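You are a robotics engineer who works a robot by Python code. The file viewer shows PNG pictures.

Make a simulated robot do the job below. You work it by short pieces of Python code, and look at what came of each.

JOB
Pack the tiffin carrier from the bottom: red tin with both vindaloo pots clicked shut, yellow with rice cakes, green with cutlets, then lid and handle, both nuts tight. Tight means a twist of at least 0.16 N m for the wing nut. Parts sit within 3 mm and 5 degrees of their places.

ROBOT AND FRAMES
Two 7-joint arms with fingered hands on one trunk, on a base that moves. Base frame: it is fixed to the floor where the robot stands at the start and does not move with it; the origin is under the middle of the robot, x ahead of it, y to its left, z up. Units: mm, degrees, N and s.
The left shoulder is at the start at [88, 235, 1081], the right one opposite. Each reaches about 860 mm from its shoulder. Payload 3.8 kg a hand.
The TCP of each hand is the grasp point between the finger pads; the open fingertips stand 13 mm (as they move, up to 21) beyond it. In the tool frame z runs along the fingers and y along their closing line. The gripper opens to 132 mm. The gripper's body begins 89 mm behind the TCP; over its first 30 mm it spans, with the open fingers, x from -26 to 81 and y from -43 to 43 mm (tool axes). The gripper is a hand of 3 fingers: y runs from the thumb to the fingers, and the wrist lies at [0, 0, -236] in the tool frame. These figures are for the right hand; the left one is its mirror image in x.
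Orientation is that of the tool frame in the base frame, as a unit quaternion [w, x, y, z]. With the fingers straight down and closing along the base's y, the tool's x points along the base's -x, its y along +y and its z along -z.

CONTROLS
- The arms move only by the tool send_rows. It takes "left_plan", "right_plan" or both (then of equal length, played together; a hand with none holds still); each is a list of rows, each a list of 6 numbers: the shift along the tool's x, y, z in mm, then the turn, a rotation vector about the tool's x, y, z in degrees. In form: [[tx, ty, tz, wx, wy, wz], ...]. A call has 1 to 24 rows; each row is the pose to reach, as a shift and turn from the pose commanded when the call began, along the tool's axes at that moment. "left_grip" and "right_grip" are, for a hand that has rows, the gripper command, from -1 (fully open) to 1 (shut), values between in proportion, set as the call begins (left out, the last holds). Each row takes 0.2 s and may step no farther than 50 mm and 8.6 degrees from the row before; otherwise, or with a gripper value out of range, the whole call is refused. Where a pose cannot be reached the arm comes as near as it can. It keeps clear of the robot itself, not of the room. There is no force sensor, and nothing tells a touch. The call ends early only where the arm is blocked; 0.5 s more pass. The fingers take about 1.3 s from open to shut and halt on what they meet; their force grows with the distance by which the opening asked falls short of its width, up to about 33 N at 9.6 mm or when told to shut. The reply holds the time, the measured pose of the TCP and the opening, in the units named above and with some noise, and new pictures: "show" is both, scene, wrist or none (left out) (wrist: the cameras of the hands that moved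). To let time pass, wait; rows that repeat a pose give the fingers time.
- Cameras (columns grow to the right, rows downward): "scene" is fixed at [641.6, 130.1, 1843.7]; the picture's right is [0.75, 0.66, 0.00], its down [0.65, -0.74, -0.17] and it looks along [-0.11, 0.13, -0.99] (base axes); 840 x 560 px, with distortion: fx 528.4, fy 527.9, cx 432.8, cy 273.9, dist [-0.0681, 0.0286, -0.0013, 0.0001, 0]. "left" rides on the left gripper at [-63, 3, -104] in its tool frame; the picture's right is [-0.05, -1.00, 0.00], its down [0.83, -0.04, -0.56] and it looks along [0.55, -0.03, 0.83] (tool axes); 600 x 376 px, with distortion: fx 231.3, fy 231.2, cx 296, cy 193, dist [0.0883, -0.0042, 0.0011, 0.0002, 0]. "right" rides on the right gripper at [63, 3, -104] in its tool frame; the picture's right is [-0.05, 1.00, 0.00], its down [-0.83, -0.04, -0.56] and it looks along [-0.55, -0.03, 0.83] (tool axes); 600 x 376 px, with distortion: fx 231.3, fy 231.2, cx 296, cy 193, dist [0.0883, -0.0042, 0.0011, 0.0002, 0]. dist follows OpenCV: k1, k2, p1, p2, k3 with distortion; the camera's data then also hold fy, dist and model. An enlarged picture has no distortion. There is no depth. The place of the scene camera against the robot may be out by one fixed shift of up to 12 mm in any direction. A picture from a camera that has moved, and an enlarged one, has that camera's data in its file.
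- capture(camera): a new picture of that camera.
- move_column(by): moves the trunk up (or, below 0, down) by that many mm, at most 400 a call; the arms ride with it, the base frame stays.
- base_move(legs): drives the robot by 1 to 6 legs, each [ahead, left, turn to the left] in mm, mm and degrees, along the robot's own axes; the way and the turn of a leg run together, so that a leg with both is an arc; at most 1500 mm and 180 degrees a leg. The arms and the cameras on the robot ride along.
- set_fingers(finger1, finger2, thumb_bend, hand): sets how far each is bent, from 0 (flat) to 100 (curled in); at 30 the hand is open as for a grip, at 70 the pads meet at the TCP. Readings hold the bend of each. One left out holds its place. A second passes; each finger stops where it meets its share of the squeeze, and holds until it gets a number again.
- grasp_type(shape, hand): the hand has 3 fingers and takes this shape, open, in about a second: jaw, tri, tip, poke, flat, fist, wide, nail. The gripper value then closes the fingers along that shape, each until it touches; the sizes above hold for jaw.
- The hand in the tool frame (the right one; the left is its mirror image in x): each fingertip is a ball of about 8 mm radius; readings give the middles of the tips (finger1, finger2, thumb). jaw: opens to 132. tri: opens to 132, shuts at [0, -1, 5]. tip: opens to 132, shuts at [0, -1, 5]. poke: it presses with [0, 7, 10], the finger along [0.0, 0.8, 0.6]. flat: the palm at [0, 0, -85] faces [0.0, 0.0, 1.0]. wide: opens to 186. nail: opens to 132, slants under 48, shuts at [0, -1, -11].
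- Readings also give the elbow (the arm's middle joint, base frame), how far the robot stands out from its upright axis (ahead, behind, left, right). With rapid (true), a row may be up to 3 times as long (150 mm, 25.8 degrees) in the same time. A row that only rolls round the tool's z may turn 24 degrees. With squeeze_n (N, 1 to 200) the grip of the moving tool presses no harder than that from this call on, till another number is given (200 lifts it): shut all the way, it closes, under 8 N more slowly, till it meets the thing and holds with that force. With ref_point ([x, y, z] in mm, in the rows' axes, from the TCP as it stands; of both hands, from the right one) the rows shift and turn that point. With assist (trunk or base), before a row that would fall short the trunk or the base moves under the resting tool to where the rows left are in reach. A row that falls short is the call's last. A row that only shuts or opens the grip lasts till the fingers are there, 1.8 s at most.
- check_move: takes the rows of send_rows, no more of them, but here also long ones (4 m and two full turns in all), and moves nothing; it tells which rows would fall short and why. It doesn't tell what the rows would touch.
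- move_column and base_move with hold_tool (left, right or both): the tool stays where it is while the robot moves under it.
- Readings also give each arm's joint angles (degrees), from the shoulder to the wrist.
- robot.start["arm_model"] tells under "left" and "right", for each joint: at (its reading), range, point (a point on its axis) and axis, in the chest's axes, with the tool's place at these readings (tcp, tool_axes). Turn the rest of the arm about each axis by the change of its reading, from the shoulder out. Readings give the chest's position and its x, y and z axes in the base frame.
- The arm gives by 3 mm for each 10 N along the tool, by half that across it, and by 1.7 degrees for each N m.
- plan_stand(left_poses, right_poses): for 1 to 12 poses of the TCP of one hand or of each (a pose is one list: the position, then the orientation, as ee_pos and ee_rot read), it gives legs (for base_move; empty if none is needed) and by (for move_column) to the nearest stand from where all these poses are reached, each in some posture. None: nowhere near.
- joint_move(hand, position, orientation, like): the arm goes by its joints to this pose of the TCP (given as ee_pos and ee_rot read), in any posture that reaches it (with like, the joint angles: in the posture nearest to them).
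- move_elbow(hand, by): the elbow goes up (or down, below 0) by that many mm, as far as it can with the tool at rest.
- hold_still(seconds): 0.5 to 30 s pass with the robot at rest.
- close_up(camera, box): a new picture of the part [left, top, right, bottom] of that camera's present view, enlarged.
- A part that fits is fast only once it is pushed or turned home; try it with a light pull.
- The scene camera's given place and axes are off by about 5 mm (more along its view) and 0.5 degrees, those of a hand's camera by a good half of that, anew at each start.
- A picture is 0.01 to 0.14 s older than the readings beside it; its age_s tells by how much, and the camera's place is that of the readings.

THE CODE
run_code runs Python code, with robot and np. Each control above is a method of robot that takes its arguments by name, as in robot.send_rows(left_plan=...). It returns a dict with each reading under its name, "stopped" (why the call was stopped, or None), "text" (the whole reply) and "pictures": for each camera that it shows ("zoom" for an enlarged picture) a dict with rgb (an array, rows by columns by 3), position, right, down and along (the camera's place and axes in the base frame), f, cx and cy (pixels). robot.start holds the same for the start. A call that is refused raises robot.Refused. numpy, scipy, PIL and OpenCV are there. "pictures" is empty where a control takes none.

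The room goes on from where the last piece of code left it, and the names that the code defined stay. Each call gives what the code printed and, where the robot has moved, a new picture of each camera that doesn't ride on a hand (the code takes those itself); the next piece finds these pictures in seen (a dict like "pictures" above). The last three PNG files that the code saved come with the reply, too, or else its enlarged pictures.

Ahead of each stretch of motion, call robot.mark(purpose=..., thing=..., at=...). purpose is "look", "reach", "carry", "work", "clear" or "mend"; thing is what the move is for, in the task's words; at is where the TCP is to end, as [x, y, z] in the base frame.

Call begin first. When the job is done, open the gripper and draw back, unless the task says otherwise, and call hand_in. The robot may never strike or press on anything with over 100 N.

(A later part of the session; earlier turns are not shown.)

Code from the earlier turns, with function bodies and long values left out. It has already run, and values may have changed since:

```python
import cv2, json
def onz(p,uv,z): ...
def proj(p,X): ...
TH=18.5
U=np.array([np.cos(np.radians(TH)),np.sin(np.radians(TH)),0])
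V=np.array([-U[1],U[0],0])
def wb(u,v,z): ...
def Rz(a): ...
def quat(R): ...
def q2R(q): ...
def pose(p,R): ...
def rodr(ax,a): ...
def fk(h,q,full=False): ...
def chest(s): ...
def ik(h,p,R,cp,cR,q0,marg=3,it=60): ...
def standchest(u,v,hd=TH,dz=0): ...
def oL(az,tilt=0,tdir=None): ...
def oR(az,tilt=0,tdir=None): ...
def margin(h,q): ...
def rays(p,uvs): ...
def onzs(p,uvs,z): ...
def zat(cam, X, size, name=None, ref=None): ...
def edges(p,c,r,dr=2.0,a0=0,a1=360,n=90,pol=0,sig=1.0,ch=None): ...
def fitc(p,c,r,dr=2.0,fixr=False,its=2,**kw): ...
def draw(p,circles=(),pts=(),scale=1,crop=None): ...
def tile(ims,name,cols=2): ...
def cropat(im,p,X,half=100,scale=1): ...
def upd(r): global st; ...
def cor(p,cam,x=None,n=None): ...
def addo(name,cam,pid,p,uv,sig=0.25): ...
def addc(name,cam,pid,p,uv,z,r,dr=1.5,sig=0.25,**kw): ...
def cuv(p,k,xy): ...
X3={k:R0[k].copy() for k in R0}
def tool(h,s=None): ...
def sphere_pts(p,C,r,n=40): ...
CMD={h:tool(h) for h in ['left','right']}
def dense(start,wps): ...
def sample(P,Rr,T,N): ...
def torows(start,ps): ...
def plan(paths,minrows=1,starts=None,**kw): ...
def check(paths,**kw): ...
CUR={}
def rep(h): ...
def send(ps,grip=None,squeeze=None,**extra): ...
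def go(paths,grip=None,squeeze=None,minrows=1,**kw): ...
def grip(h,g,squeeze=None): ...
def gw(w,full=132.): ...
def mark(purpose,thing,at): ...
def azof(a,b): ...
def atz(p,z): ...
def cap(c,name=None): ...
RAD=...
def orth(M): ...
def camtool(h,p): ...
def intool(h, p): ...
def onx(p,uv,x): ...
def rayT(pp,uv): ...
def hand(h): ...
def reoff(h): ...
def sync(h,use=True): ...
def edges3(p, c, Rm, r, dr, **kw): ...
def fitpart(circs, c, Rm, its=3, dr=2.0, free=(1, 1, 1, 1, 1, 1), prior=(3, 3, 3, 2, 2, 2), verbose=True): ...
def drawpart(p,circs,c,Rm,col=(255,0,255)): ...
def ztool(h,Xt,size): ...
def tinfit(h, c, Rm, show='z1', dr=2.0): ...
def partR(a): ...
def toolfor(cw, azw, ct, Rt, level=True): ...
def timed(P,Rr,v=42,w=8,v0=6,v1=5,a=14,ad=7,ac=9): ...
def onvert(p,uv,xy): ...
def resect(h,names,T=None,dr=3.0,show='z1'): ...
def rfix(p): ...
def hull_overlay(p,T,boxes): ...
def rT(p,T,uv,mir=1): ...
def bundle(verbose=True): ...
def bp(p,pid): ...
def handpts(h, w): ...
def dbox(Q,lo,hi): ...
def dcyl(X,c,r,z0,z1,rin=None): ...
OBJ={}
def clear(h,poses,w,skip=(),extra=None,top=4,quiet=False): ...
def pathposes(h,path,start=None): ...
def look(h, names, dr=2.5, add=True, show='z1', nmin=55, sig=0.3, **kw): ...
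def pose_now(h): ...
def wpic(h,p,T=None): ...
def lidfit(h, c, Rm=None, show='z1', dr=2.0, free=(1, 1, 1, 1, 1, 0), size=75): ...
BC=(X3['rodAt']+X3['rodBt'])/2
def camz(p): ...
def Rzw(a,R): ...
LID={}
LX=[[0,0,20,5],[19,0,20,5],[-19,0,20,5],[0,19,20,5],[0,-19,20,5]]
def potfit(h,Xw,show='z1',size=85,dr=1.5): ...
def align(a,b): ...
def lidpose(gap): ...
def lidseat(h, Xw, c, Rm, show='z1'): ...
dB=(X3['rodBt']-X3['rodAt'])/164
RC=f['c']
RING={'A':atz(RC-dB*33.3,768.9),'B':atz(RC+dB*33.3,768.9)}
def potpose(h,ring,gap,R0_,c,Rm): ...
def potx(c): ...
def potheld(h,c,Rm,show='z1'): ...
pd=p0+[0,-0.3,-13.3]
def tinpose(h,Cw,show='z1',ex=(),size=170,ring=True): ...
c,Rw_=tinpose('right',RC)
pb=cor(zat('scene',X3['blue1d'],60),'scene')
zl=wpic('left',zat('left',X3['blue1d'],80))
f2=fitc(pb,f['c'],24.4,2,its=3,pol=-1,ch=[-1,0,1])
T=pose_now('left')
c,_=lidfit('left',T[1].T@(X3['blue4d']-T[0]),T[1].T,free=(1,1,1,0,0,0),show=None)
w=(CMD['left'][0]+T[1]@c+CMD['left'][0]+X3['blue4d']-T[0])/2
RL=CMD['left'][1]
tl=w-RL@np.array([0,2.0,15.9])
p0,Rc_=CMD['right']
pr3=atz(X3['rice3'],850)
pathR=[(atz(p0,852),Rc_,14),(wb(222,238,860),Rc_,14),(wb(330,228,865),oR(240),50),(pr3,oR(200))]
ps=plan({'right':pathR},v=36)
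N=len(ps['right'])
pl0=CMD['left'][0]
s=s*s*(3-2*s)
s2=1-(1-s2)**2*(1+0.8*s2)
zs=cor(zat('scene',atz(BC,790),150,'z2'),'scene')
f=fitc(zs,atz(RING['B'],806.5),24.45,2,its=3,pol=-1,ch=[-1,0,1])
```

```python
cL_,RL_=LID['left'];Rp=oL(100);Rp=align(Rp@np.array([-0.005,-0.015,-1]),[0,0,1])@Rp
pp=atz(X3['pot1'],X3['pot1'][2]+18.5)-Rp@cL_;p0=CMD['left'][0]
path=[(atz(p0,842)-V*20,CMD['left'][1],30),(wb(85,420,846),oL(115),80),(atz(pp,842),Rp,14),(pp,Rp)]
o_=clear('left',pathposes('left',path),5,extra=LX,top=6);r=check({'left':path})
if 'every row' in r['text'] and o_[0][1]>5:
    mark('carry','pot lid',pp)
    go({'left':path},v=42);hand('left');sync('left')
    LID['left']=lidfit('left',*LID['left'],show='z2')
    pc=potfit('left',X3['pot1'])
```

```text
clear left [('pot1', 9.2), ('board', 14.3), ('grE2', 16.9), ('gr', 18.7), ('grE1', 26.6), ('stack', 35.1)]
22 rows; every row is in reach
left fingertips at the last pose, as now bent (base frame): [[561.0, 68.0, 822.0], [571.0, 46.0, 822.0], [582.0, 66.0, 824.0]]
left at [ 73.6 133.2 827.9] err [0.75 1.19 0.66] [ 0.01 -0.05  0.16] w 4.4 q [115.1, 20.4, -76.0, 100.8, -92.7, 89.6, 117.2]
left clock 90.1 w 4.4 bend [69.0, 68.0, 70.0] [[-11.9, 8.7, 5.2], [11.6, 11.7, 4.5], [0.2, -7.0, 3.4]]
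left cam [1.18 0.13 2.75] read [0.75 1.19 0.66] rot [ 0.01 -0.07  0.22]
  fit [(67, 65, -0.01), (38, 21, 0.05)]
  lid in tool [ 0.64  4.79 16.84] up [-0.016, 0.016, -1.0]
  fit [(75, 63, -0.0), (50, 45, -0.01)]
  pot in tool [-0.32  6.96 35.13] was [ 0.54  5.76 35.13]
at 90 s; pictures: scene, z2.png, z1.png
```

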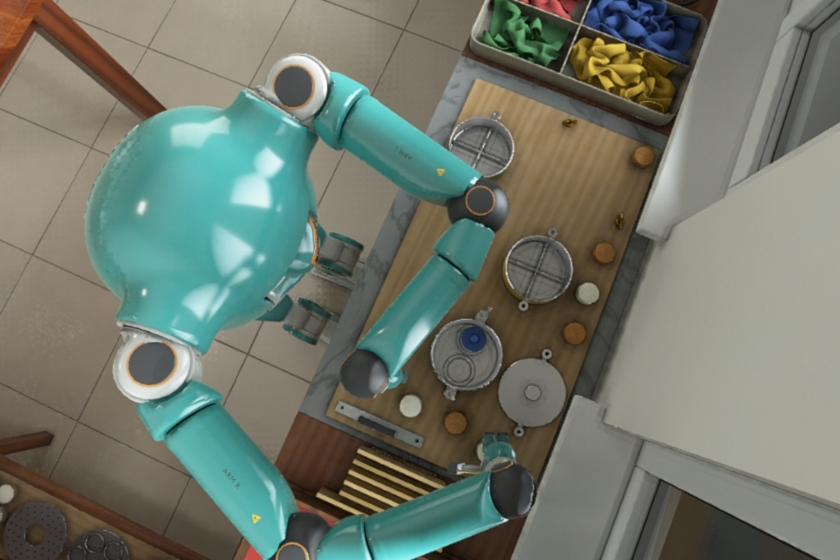

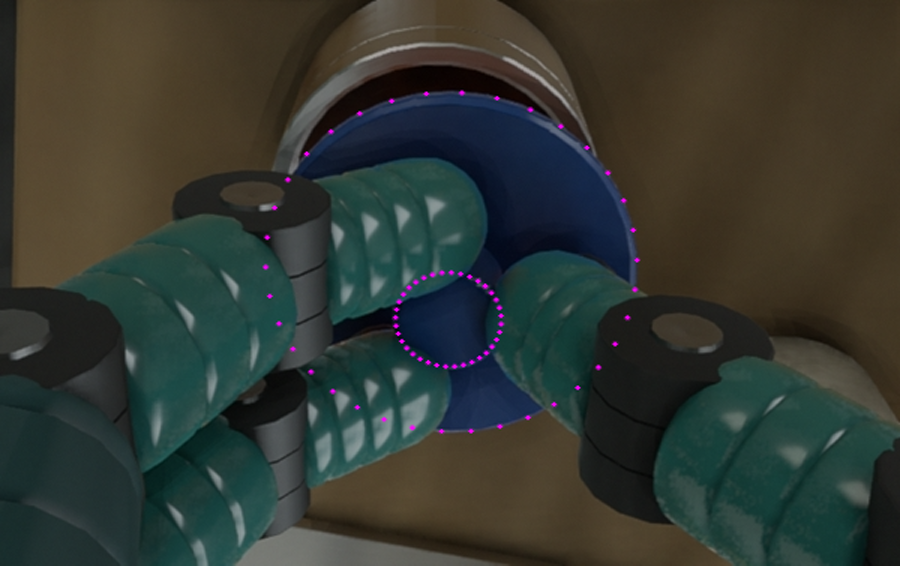

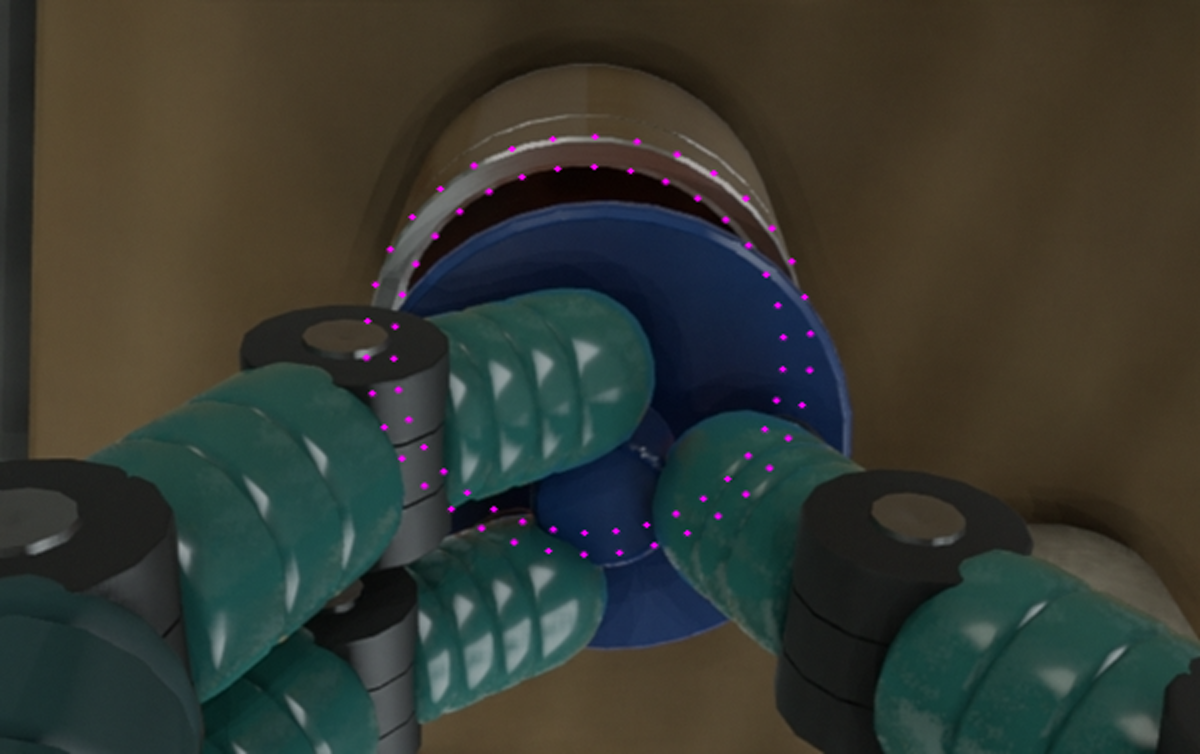

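```python
cL_,RL_=LID['left'];up=np.array([-0.013,0.010,-1]);T=pose_now('left');A_=align(T[1]@up,[0,0,1])
Rn=A_@CMD['left'][1];Rn_true=A_@T[1];potw=CMD['left'][0]+T[1]@pc-Rn[:,0]*0.5
def lidpose(gap): return (potw+[0,0,3+gap]-Rn_true@cL_,Rn)
mark('work','pot lid',lidpose(0)[0])
send({'left':[lidpose(g) for g in (13,9,6,3.5,1.2,-0.7)]});hand('left');sync('left',False)
LID['left']=lidfit('left',*LID['left'],show='z1')
zt=ztool('left',np.array([-18,4,18.]),30);tile([cv2.resize(zt['rgb'],None,fx=2,fy=2,interpolation=cv2.INTER_CUBIC)],'z2',1)
```

```text
left at [ 72.  134.4 810.7] err [ 0.72  1.26 -0.58] [-0.06 -0.16  0.21] w 4.5 q [113.3, 20.1, -77.0, 100.0, -93.3, 88.5, 116.3]
left clock 91.8 w 4.5 bend [70.0, 68.0, 70.0] [[-11.9, 8.7, 5.2], [11.6, 11.7, 4.5], [0.2, -7.0, 3.4]]
left cam [1.08 1.47 2.13] read [ 0.72  1.26 -0.58] rot [-0.01 -0.18  0.17]
  fit [(69, 65, -0.0), (37, 24, 0.1)]
  lid in tool [ 0.92  4.74 16.62] up [-0.024, 0.021, -0.999]
at 92 s; pictures: scene, z1.png, z2.png
```

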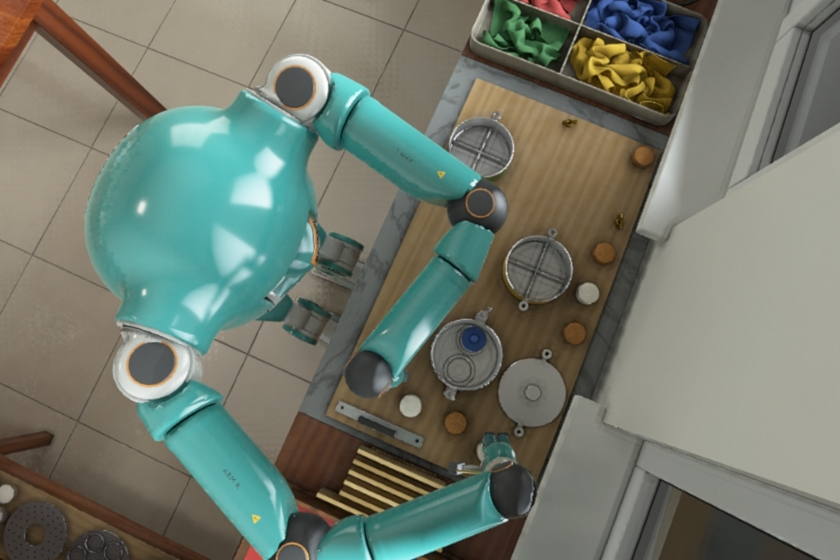

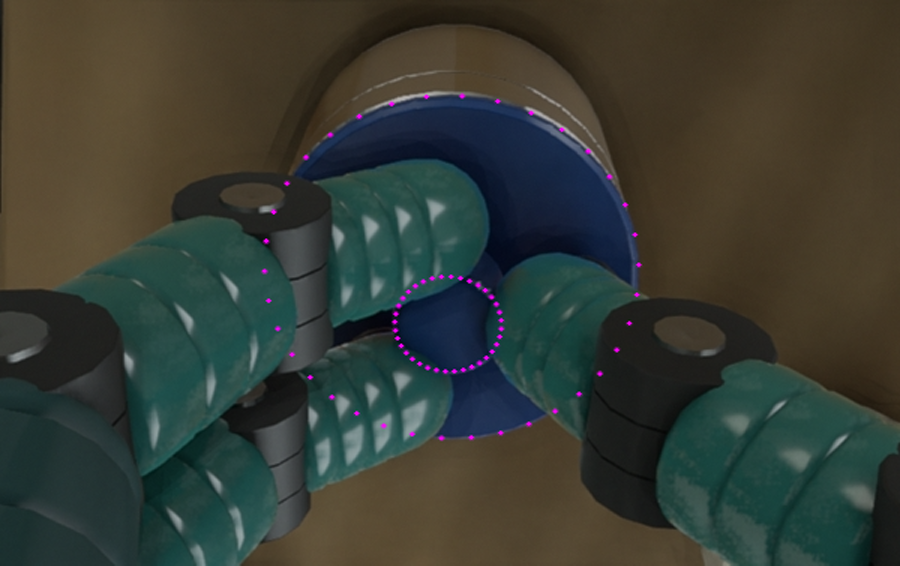

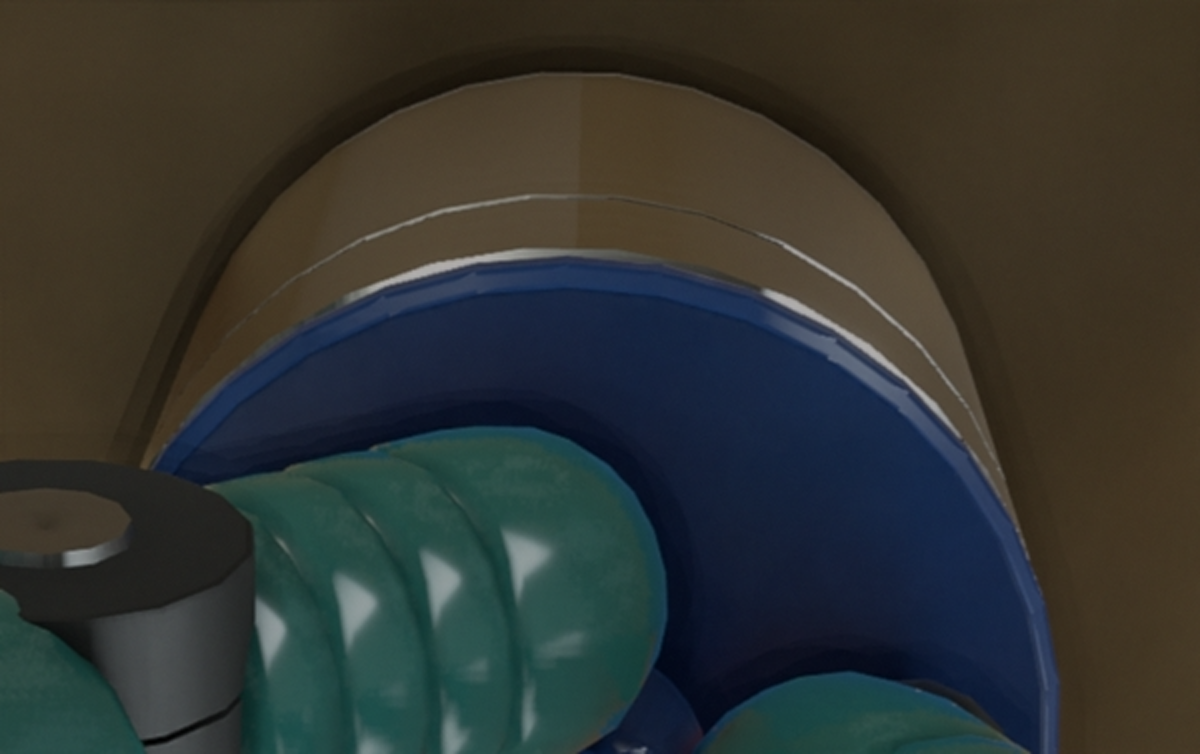

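```python
send({'left':[lidpose(g) for g in (-3,-6,-8.5,-9.5,-9.5,-6,-2,1,4,6)]});hand('left');sync('left',False)
LID['left']=potheld('left',*LID['left'],show='z1')
T=pose_now('left');print(T[0]+T[1]@LID['left'][0])
zt=ztool('left',np.array([-18,4,18.]),30);tile([cv2.resize(zt['rgb'],None,fx=2,fy=2,interpolation=cv2.INTER_CUBIC)],'z2',1)
```

```text
left at [ 70.9 134.8 816.1] err [-0.48  1.26 -1.88] [ 0.1  -0.12  0.27] w 2.9 q [113.8, 20.2, -76.5, 100.2, -92.6, 89.0, 116.4]
left clock 94.3 w 2.9 bend [69.0, 67.0, 71.0] [[-11.9, 8.7, 5.2], [11.7, 13.8, 4.9], [0.0, -7.7, 3.7]]
left cam [ 1.84 -0.56 -0.17] read [-0.48  1.26 -1.88] rot [ 0.08 -0.09  0.21]
  fit [(67, 65, -0.01), (70, 70, 0.02)]
  pot in tool [ 0.39  5.13 16.2 ] up [0.001, 0.02, -1.0]
[568.58  59.24 801.  ]
at 94 s; pictures: scene, z1.png, z2.png
```

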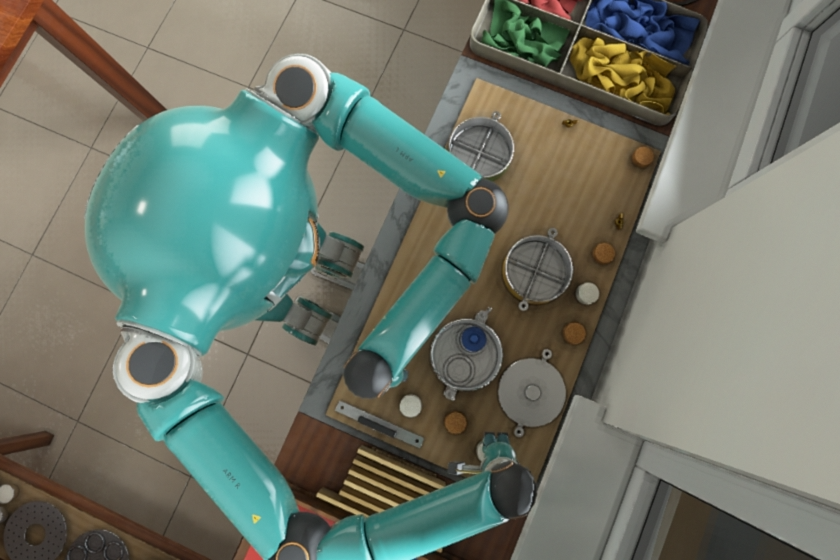

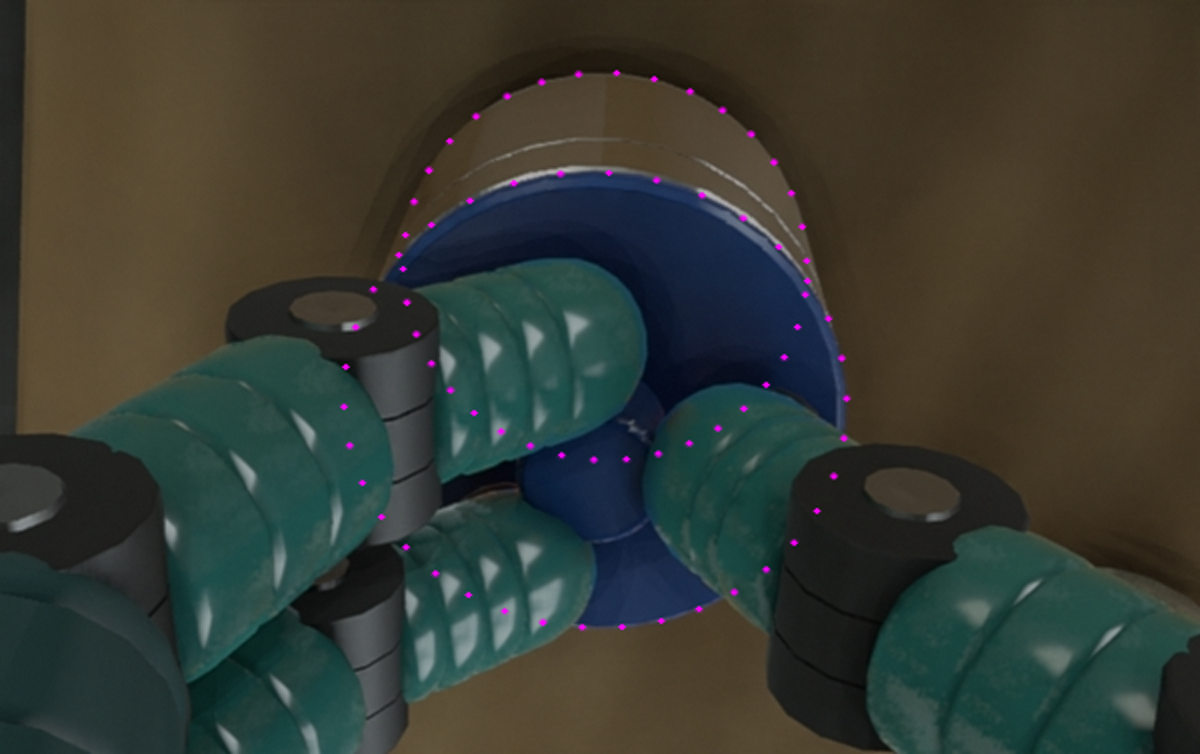

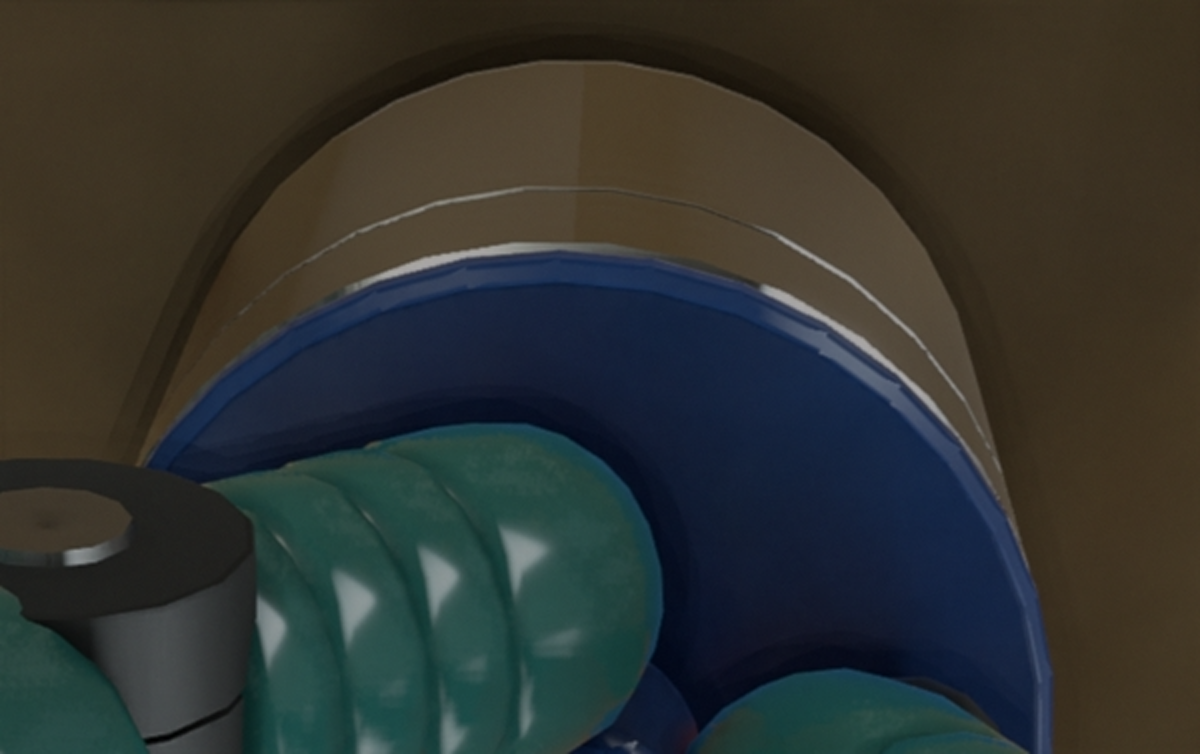

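```python
del OBJ['pot1'];cL_,RL_=LID['left']
for az in (80,90,100,110):
    pf,Rf=potpose('left','A',0,oL(az),cL_,RL_);print(az,end='')
    clear('left',[(pf+[0,0,g],Rf) for g in range(0,70,5)],14,skip=['board'])
p0,Rc_=CMD['left'];seg1=[(p0+[0,0,24]+U*6,Rc_,12),(wb(96,178,858),Rc_)]
clear('left',pathposes('left',seg1),5,extra=potx(cL_),top=4)
mark('carry','vindaloo pot',pf)
go({'left':seg1},v=26);hand('left');sync('left')
LID['left']=potheld('left',*LID['left'],show='z1')
```

```text
80  clear left [('stack', 2.1), ('rodAt', 4.7), ('potB', 22.3), ('rodBt', 28.3)]
90  clear left [('stack', 4.8), ('rodAt', 5.6), ('potB', 24.1), ('rodBt', 24.2)]
100  clear left [('stack', 2.3), ('rodAt', 9.0), ('rodBt', 25.1), ('potB', 26.3)]
110  clear left [('stack', 0.3), ('rodAt', 14.2), ('potB', 28.8), ('rodBt', 30.9)]
  clear left [('board', 6.6), ('rice1', 21.4), ('stack', 34.7), ('rice2', 44.5)]
left at [ 97.3 179.4 855.6] err [ 0.76  1.78 -2.4 ] [-0.1  -0.    0.21] w 3.6 q [114.8, 29.4, -72.6, 105.1, -88.4, 92.1, 112.7]
left clock 95.8 w 3.6 bend [70.0, 68.0, 71.0] [[-11.9, 8.7, 5.2], [11.9, 12.1, 5.3], [0.4, -8.2, 3.6]]
left cam [0.38 1.4  0.19] read [ 0.76  1.78 -2.4 ] rot [-0.   -0.03  0.18]
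  fit [(65, 64, -0.01), (60, 60, 0.01)]
  pot in tool [ 0.48  5.28 15.93] up [-0.004, 0.018, -1.0]
at 96 s; pictures: scene, z1.png
```

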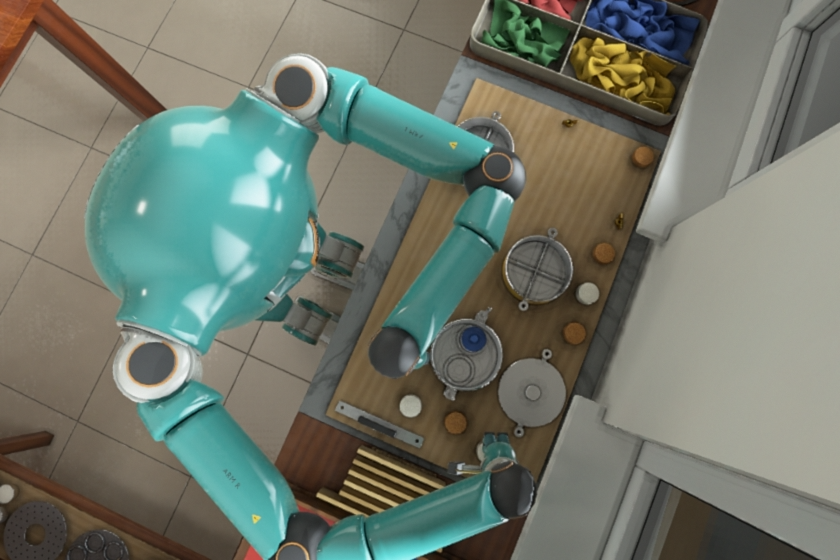

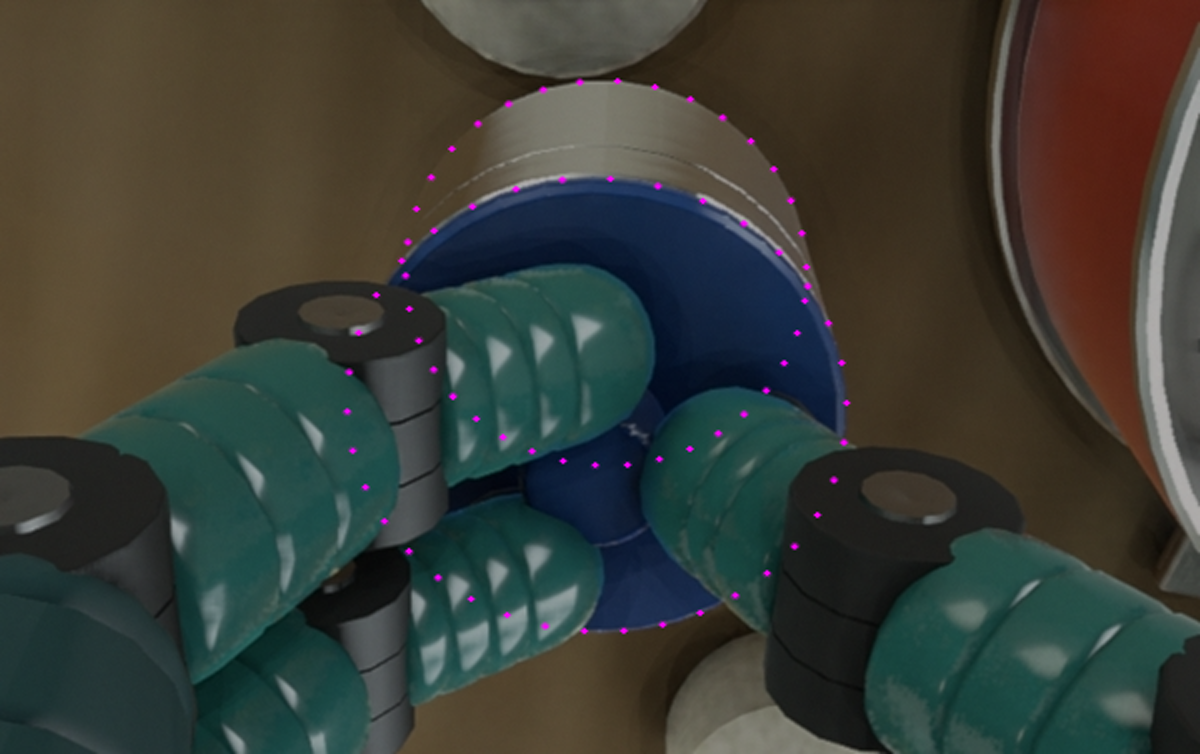

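```python
cL_,RL_=LID['left'];pf,Rf=potpose('left','A',0,oL(97),cL_,RL_)
seg2=[(wb(110,200,888),Rf,24),(wb(212,203,888),Rf,14),(pf+[0,0,60],Rf,8),(pf+[0,0,13],Rf)]
o_=clear('left',pathposes('left',seg2),5,extra=potx(cL_),top=6)
if o_[0][1]>4:
    go({'left':seg2},v=32,v1=4,ad=5);hand('left');sync('left')
    LID['left']=cL_,RL_=potheld('left',*LID['left'],show=None)
    ex=[(dB*s*33.3+[0,0,774.5-821.5],rr) for s in (1,-1) for rr in (26.4,30)]+[(dB*33.3+[1.8,.66,-15],24.5)]
    c,Rw_=tinpose('left',RC,ex=ex);foot=cL_-RL_[:,2]*37.3
    off=Rw_@(foot-c)+dB*33.3;print('foot rel. ring',off)
```

```text
clear left [('stack', 7.6), ('rodAt', 16.6), ('potB', 17.7), ('rice1', 23.4), ('board', 24.2), ('rodBt', 25.1)]
left at [213.5 192.4 833.9] err [-1.41  1.62 -1.33] [-0.03 -0.17  0.08] w 3.5 q [112.4, 29.6, -73.4, 83.2, -91.1, 90.6, 86.7]
left clock 99.0 w 3.5 bend [70.0, 68.0, 71.0] [[-11.9, 8.7, 5.2], [11.9, 12.1, 5.3], [0.4, -8.2, 3.6]]
left cam [1.27 0.23 0.55] read [-1.41  1.62 -1.33] rot [ 0.04 -0.16  0.05]
  fit [(67, 65, -0.02), (70, 70, 0.02)]
  pot in tool [ 0.73  5.33 16.44] up [-0.001, 0.017, -1.0]
  fit [(79, 65, -0.05), (97, 85, 0.02)]
  tin in tool [-32.34   1.27  12.63] world shift [-0.12  0.05  1.21]
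foot rel. ring [  0.19   0.14 -41.15]
at 99 s; pictures: scene, z1.png
```

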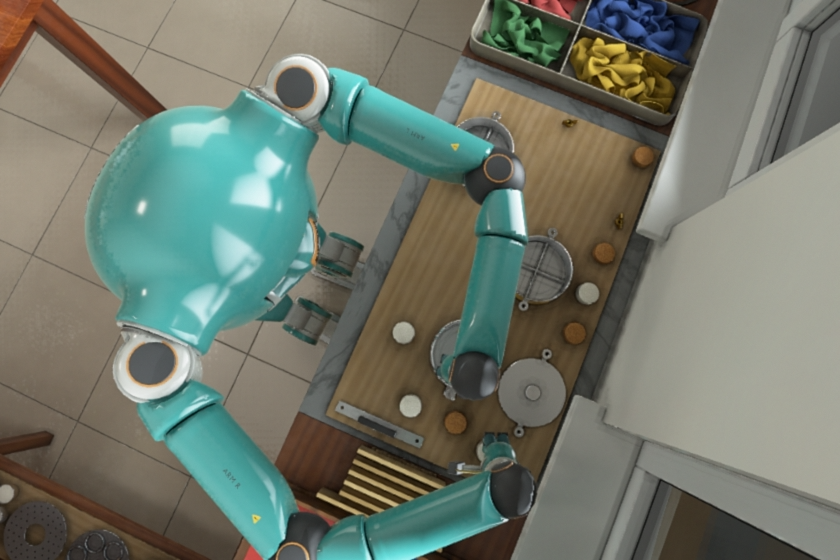

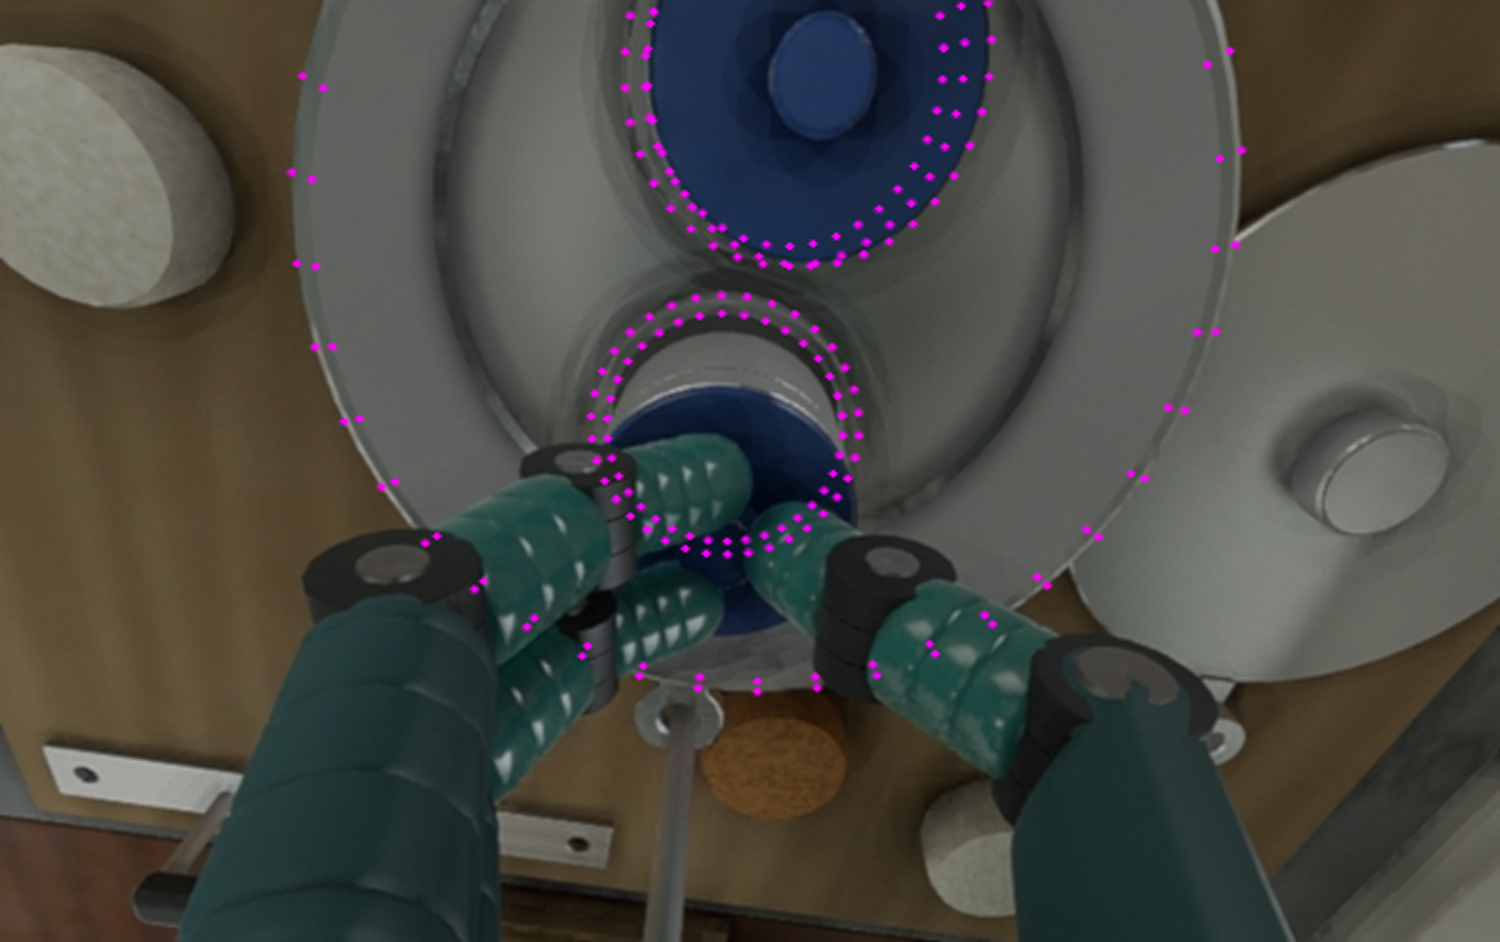

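```python
p0,Rc_=CMD['left'];pd=p0+[-0.2,-0.1,-12.3]
send({'left':[(p0+(pd-p0)*s,Rc_) for s in (.2,.45,.7,.88,1)]});hand('left');sync('left',False)
LID['left']=cL_,RL_=potheld('left',*LID['left'],show=None)
c,Rw_=tinpose('left',RC,show=None);rel=Rw_@(cL_-c)+dB*33.3;print('lid rel ring',rel)
OBJ['potA']=(RING['A'],24.6,769,808,None)
ya=azof(X3['yelE1'],X3['yelE2']);Ry=oL(ya+42);py=atz(X3['yel'],850);print(ya,X3['yel'])
p0=CMD['left'][0]
path=[(atz(p0,852),Rc_,12),(wb(235,205,860),Rc_,20),(wb(312,225,862),oL(105),50),(py,Ry)]
o_=clear('left',pathposes('left',path),15,top=6);print(min(np.linalg.norm(p-CMD['right'][0]) for p,R in pathposes('left',path)));r=check({'left':path})
```

```text
left at [214.1 190.9 824.8] err [-0.06  0.43  1.84] [-0.04 -0.13  0.06] w 3.5 q [111.5, 29.3, -74.0, 83.1, -92.0, 89.6, 86.8]
left clock 100.3 w 3.5 bend [70.0, 68.0, 71.0] [[-11.9, 8.7, 5.2], [11.9, 12.1, 5.3], [0.4, -8.2, 3.6]]
left cam [-0.16 -0.39  1.6 ] read [-0.06  0.43  1.84] rot [ 0.02 -0.16  0.07]
  fit [(71, 67, -0.02), (70, 68, 0.02)]
  pot in tool [ 0.84  5.28 16.62] up [0.002, 0.018, -1.0]
  fit [(87, 64, -0.06), (113, 96, 0.01)]
  tin in tool [-32.78   1.02   1.14] world shift [-0.21  0.18  1.9 ]
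lid rel ring [  0.07  -0.6  -15.51]
89.74042132436459 [673.11 417.27 798.9 ]
  clear left [('potA', 1.7), ('stack', 2.9), ('rodAt', 7.6), ('rodBt', 24.7), ('potB', 25.9), ('yel', 40.9)]
157.854056399343
16 rows; every row is in reach
left fingertips at the last pose, as now bent (base frame): [[659.0, 416.0, 844.0], [678.0, 401.0, 845.0], [678.0, 425.0, 847.0]]
at 100 s; pictures: scene, 515_zoom.png, 517_zoom.png
```

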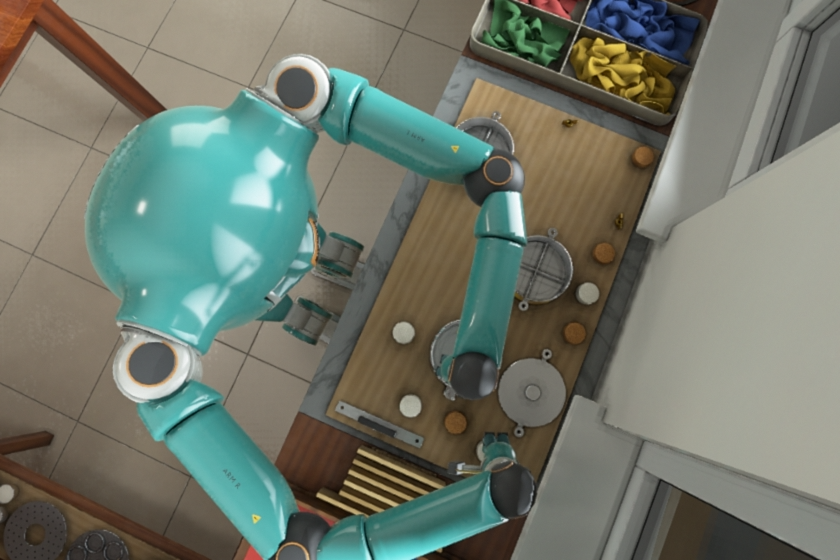

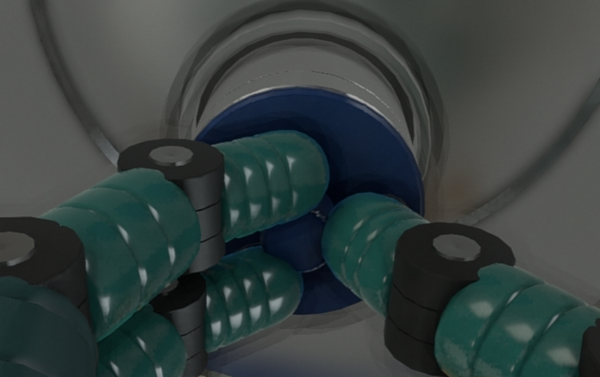

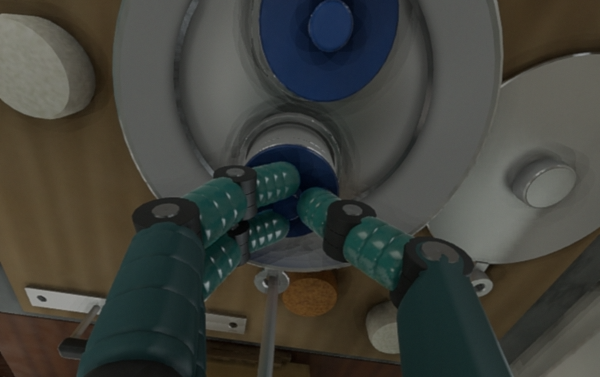

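```python
mark('clear','vindaloo pot',py)
ps=plan({'left':path},v=38);ps['left']=[CMD['left']]+ps['left']
send(ps,grip={'left':gw(14)})
mark('reach','yellow tin',atz(X3['yel'],785))
r=upd(robot.grasp_type(shape='wide',hand='left'));hand('left');sync('left')
zs=cor(zat('scene',atz(BC,790),150,'z2'),'scene')
for k in 'AB':
    f=fitc(zs,atz(RING[k],806.3),24.45,2.5,its=3,pol=-1,ch=[-1,0,1]);g=fitc(zs,atz(f['c'],818.3),6.7,1.2,its=2);print(k,f['c']-RING[k],f['r'],f['n'],'knob',g['c']-f['c'])
f=fitc(zs,RC,68,2,pol=-1,n=200,its=3);print('tin rim',f['c']-BC,f['r'],f['n'])
T=pose_now('left');ct,Rt=tinfit('left',T[1].T@((X3['yelE1']+X3['yelE2'])/2-T[0]),T[1].T@Rz(TH+ya+180),dr=2)
print(T[0]+T[1]@ct,(X3['yelE1']+X3['yelE2'])/2)
```

```text
left at [280.2 438.5 848.1] err [ 1.19  0.03 -1.9 ] [ 0.08 -0.14 -0.04] w 14.5 q [103.2, 63.5, -69.1, 92.5, -88.9, 89.8, 96.3]
left clock 105.7 w 150.6 bend [5.0, 6.0, 32.0] [[-11.7, 99.0, -10.0], [11.8, 98.8, -9.9], [0.3, -96.9, -10.9]]
left cam [2.42 0.99 1.64] read [ 1.39  1.73 -0.5 ] rot [ 0.09 -0.22 -0.  ]
A [-0.09 -0.76 37.4 ] 24.20175436359398 90 knob [-0.05 -0.22 12.  ]
B [ 1.8   0.68 37.4 ] 24.22595175260756 90 knob [-0.05  0.03 12.  ]
tin rim [  -0.49   -0.78 -119.41] 68.12902348851942 153
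  fit [(60, 60, 0.04), (60, 58, 0.03), (29, 26, -0.16), (35, 32, -0.18), (155, 152, 0.03)]
  in tool [-1.27  2.54 56.57] up [0.0068, -0.005, -1.0] ear az 42.04
[671.75 416.33 793.73] [673.09 417.27 792.81]
at 106 s; pictures: scene, z2.png, z1.png
```

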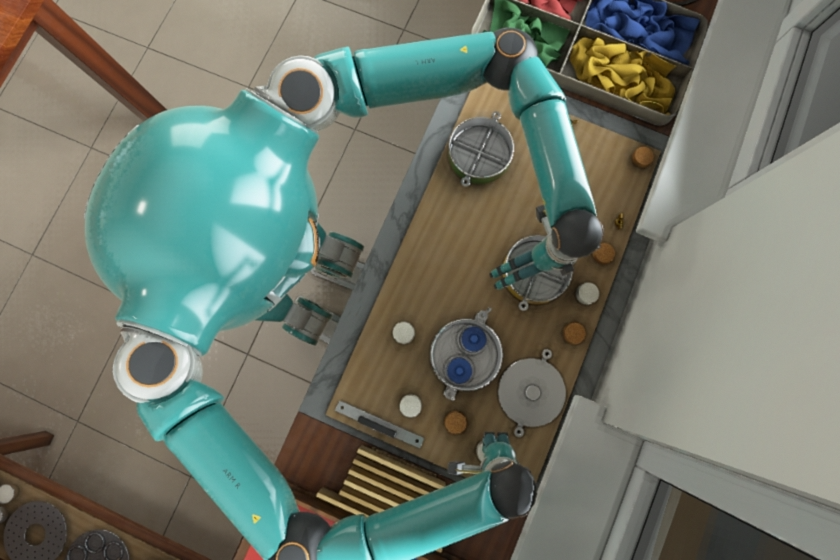

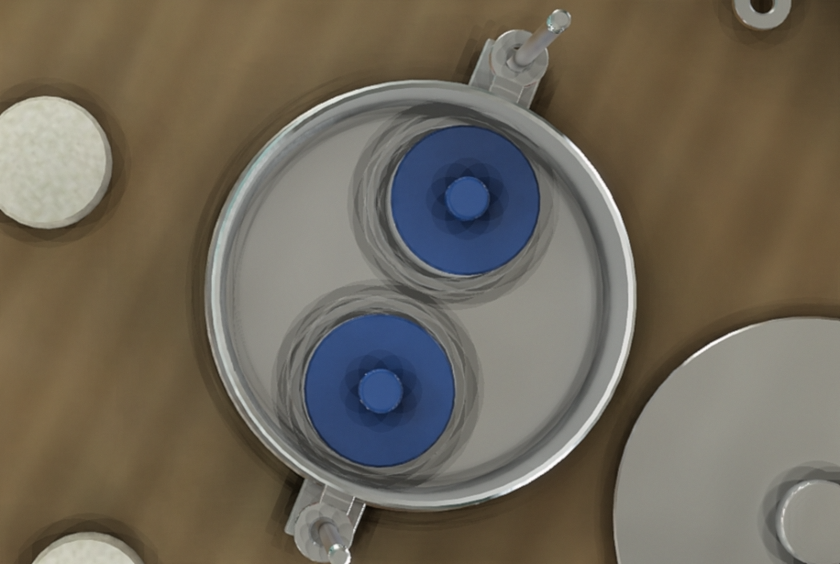

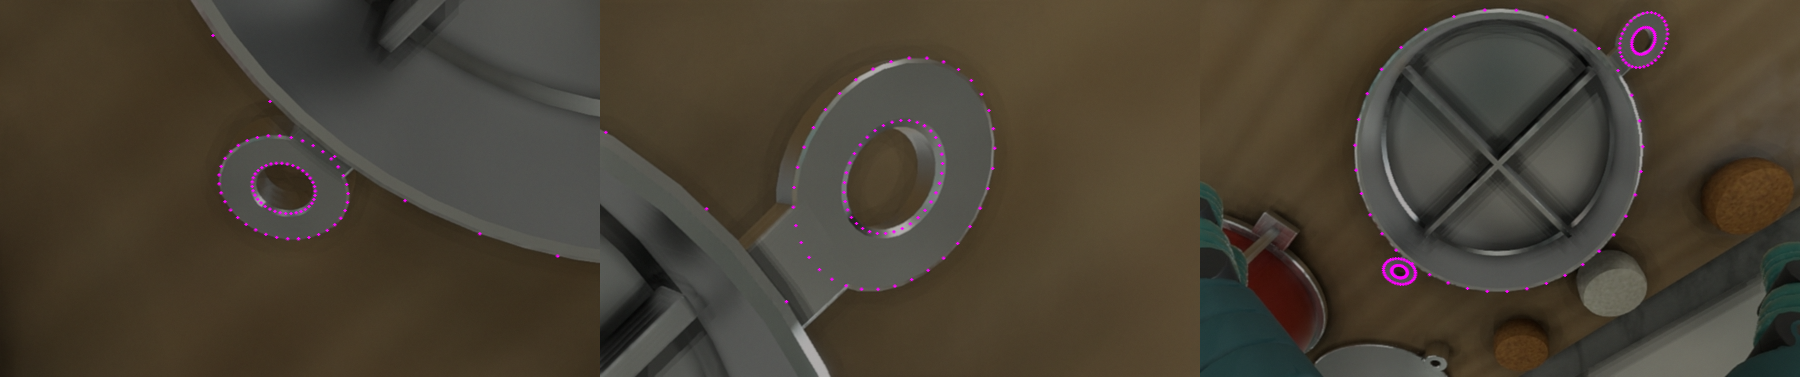

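```python
T=pose_now('left');Yc=T[0]+T[1]@ct;Yx=T[1]@Rt[:,0];Yy=np.cross([0,0,1],Yx)
zy=wpic('left',zat('left',Yc-[0,0,25],120));zy2=wpic('left',zat('left',Yc-[0,0,25]+Yx*45,45))
def drawlines(p,segs,im=None,scale=2):
    if im is None: im=cv2.resize(p['rgb'],None,fx=scale,fy=scale,interpolation=cv2.INTER_CUBIC);im=np.clip(im*1.5,0,255).astype(np.uint8)
    for a,b,col in segs:
        for s in np.linspace(0,1,25):
            q=(proj(p,a*(1-s)+b*s)[0]+.5)*scale-.5
            if abs(q).max()<1e4: cv2.circle(im,(int(round(q[0])),int(round(q[1]))),1,col,-1)
    return im
def circ(c,r,col): A=np.radians(np.arange(0,361,30));return [(c+r*np.array([np.cos(a),np.sin(a),0]),c+r*np.array([np.cos(a+.001),np.sin(a+.001),0]),col) for a in np.radians(np.arange(0,360,4))]
zb=Yc[2]-35.3
segs=[]
for d1,d2 in ((Yx,Yy),(Yy,Yx)):
    for s in (1,-1):
        segs.append((atz(Yc,zb+12)-d1*63+d2*1.5*s,atz(Yc,zb+12)+d1*63+d2*1.5*s,(255,0,255)))
        segs.append((atz(Yc,zb+4)-d1*63+d2*1.5*s,atz(Yc,zb+4)+d1*63+d2*1.5*s,(0,255,0)))
segs+=circ(atz(Yc,zb+4),62,(255,255,0))
tile([drawlines(zy,segs,scale=2.5)],'z1',1);tile([drawlines(zy2,segs,scale=2)],'z2',1)
```

```text
at 106 s; pictures: z1.png, z2.png
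```

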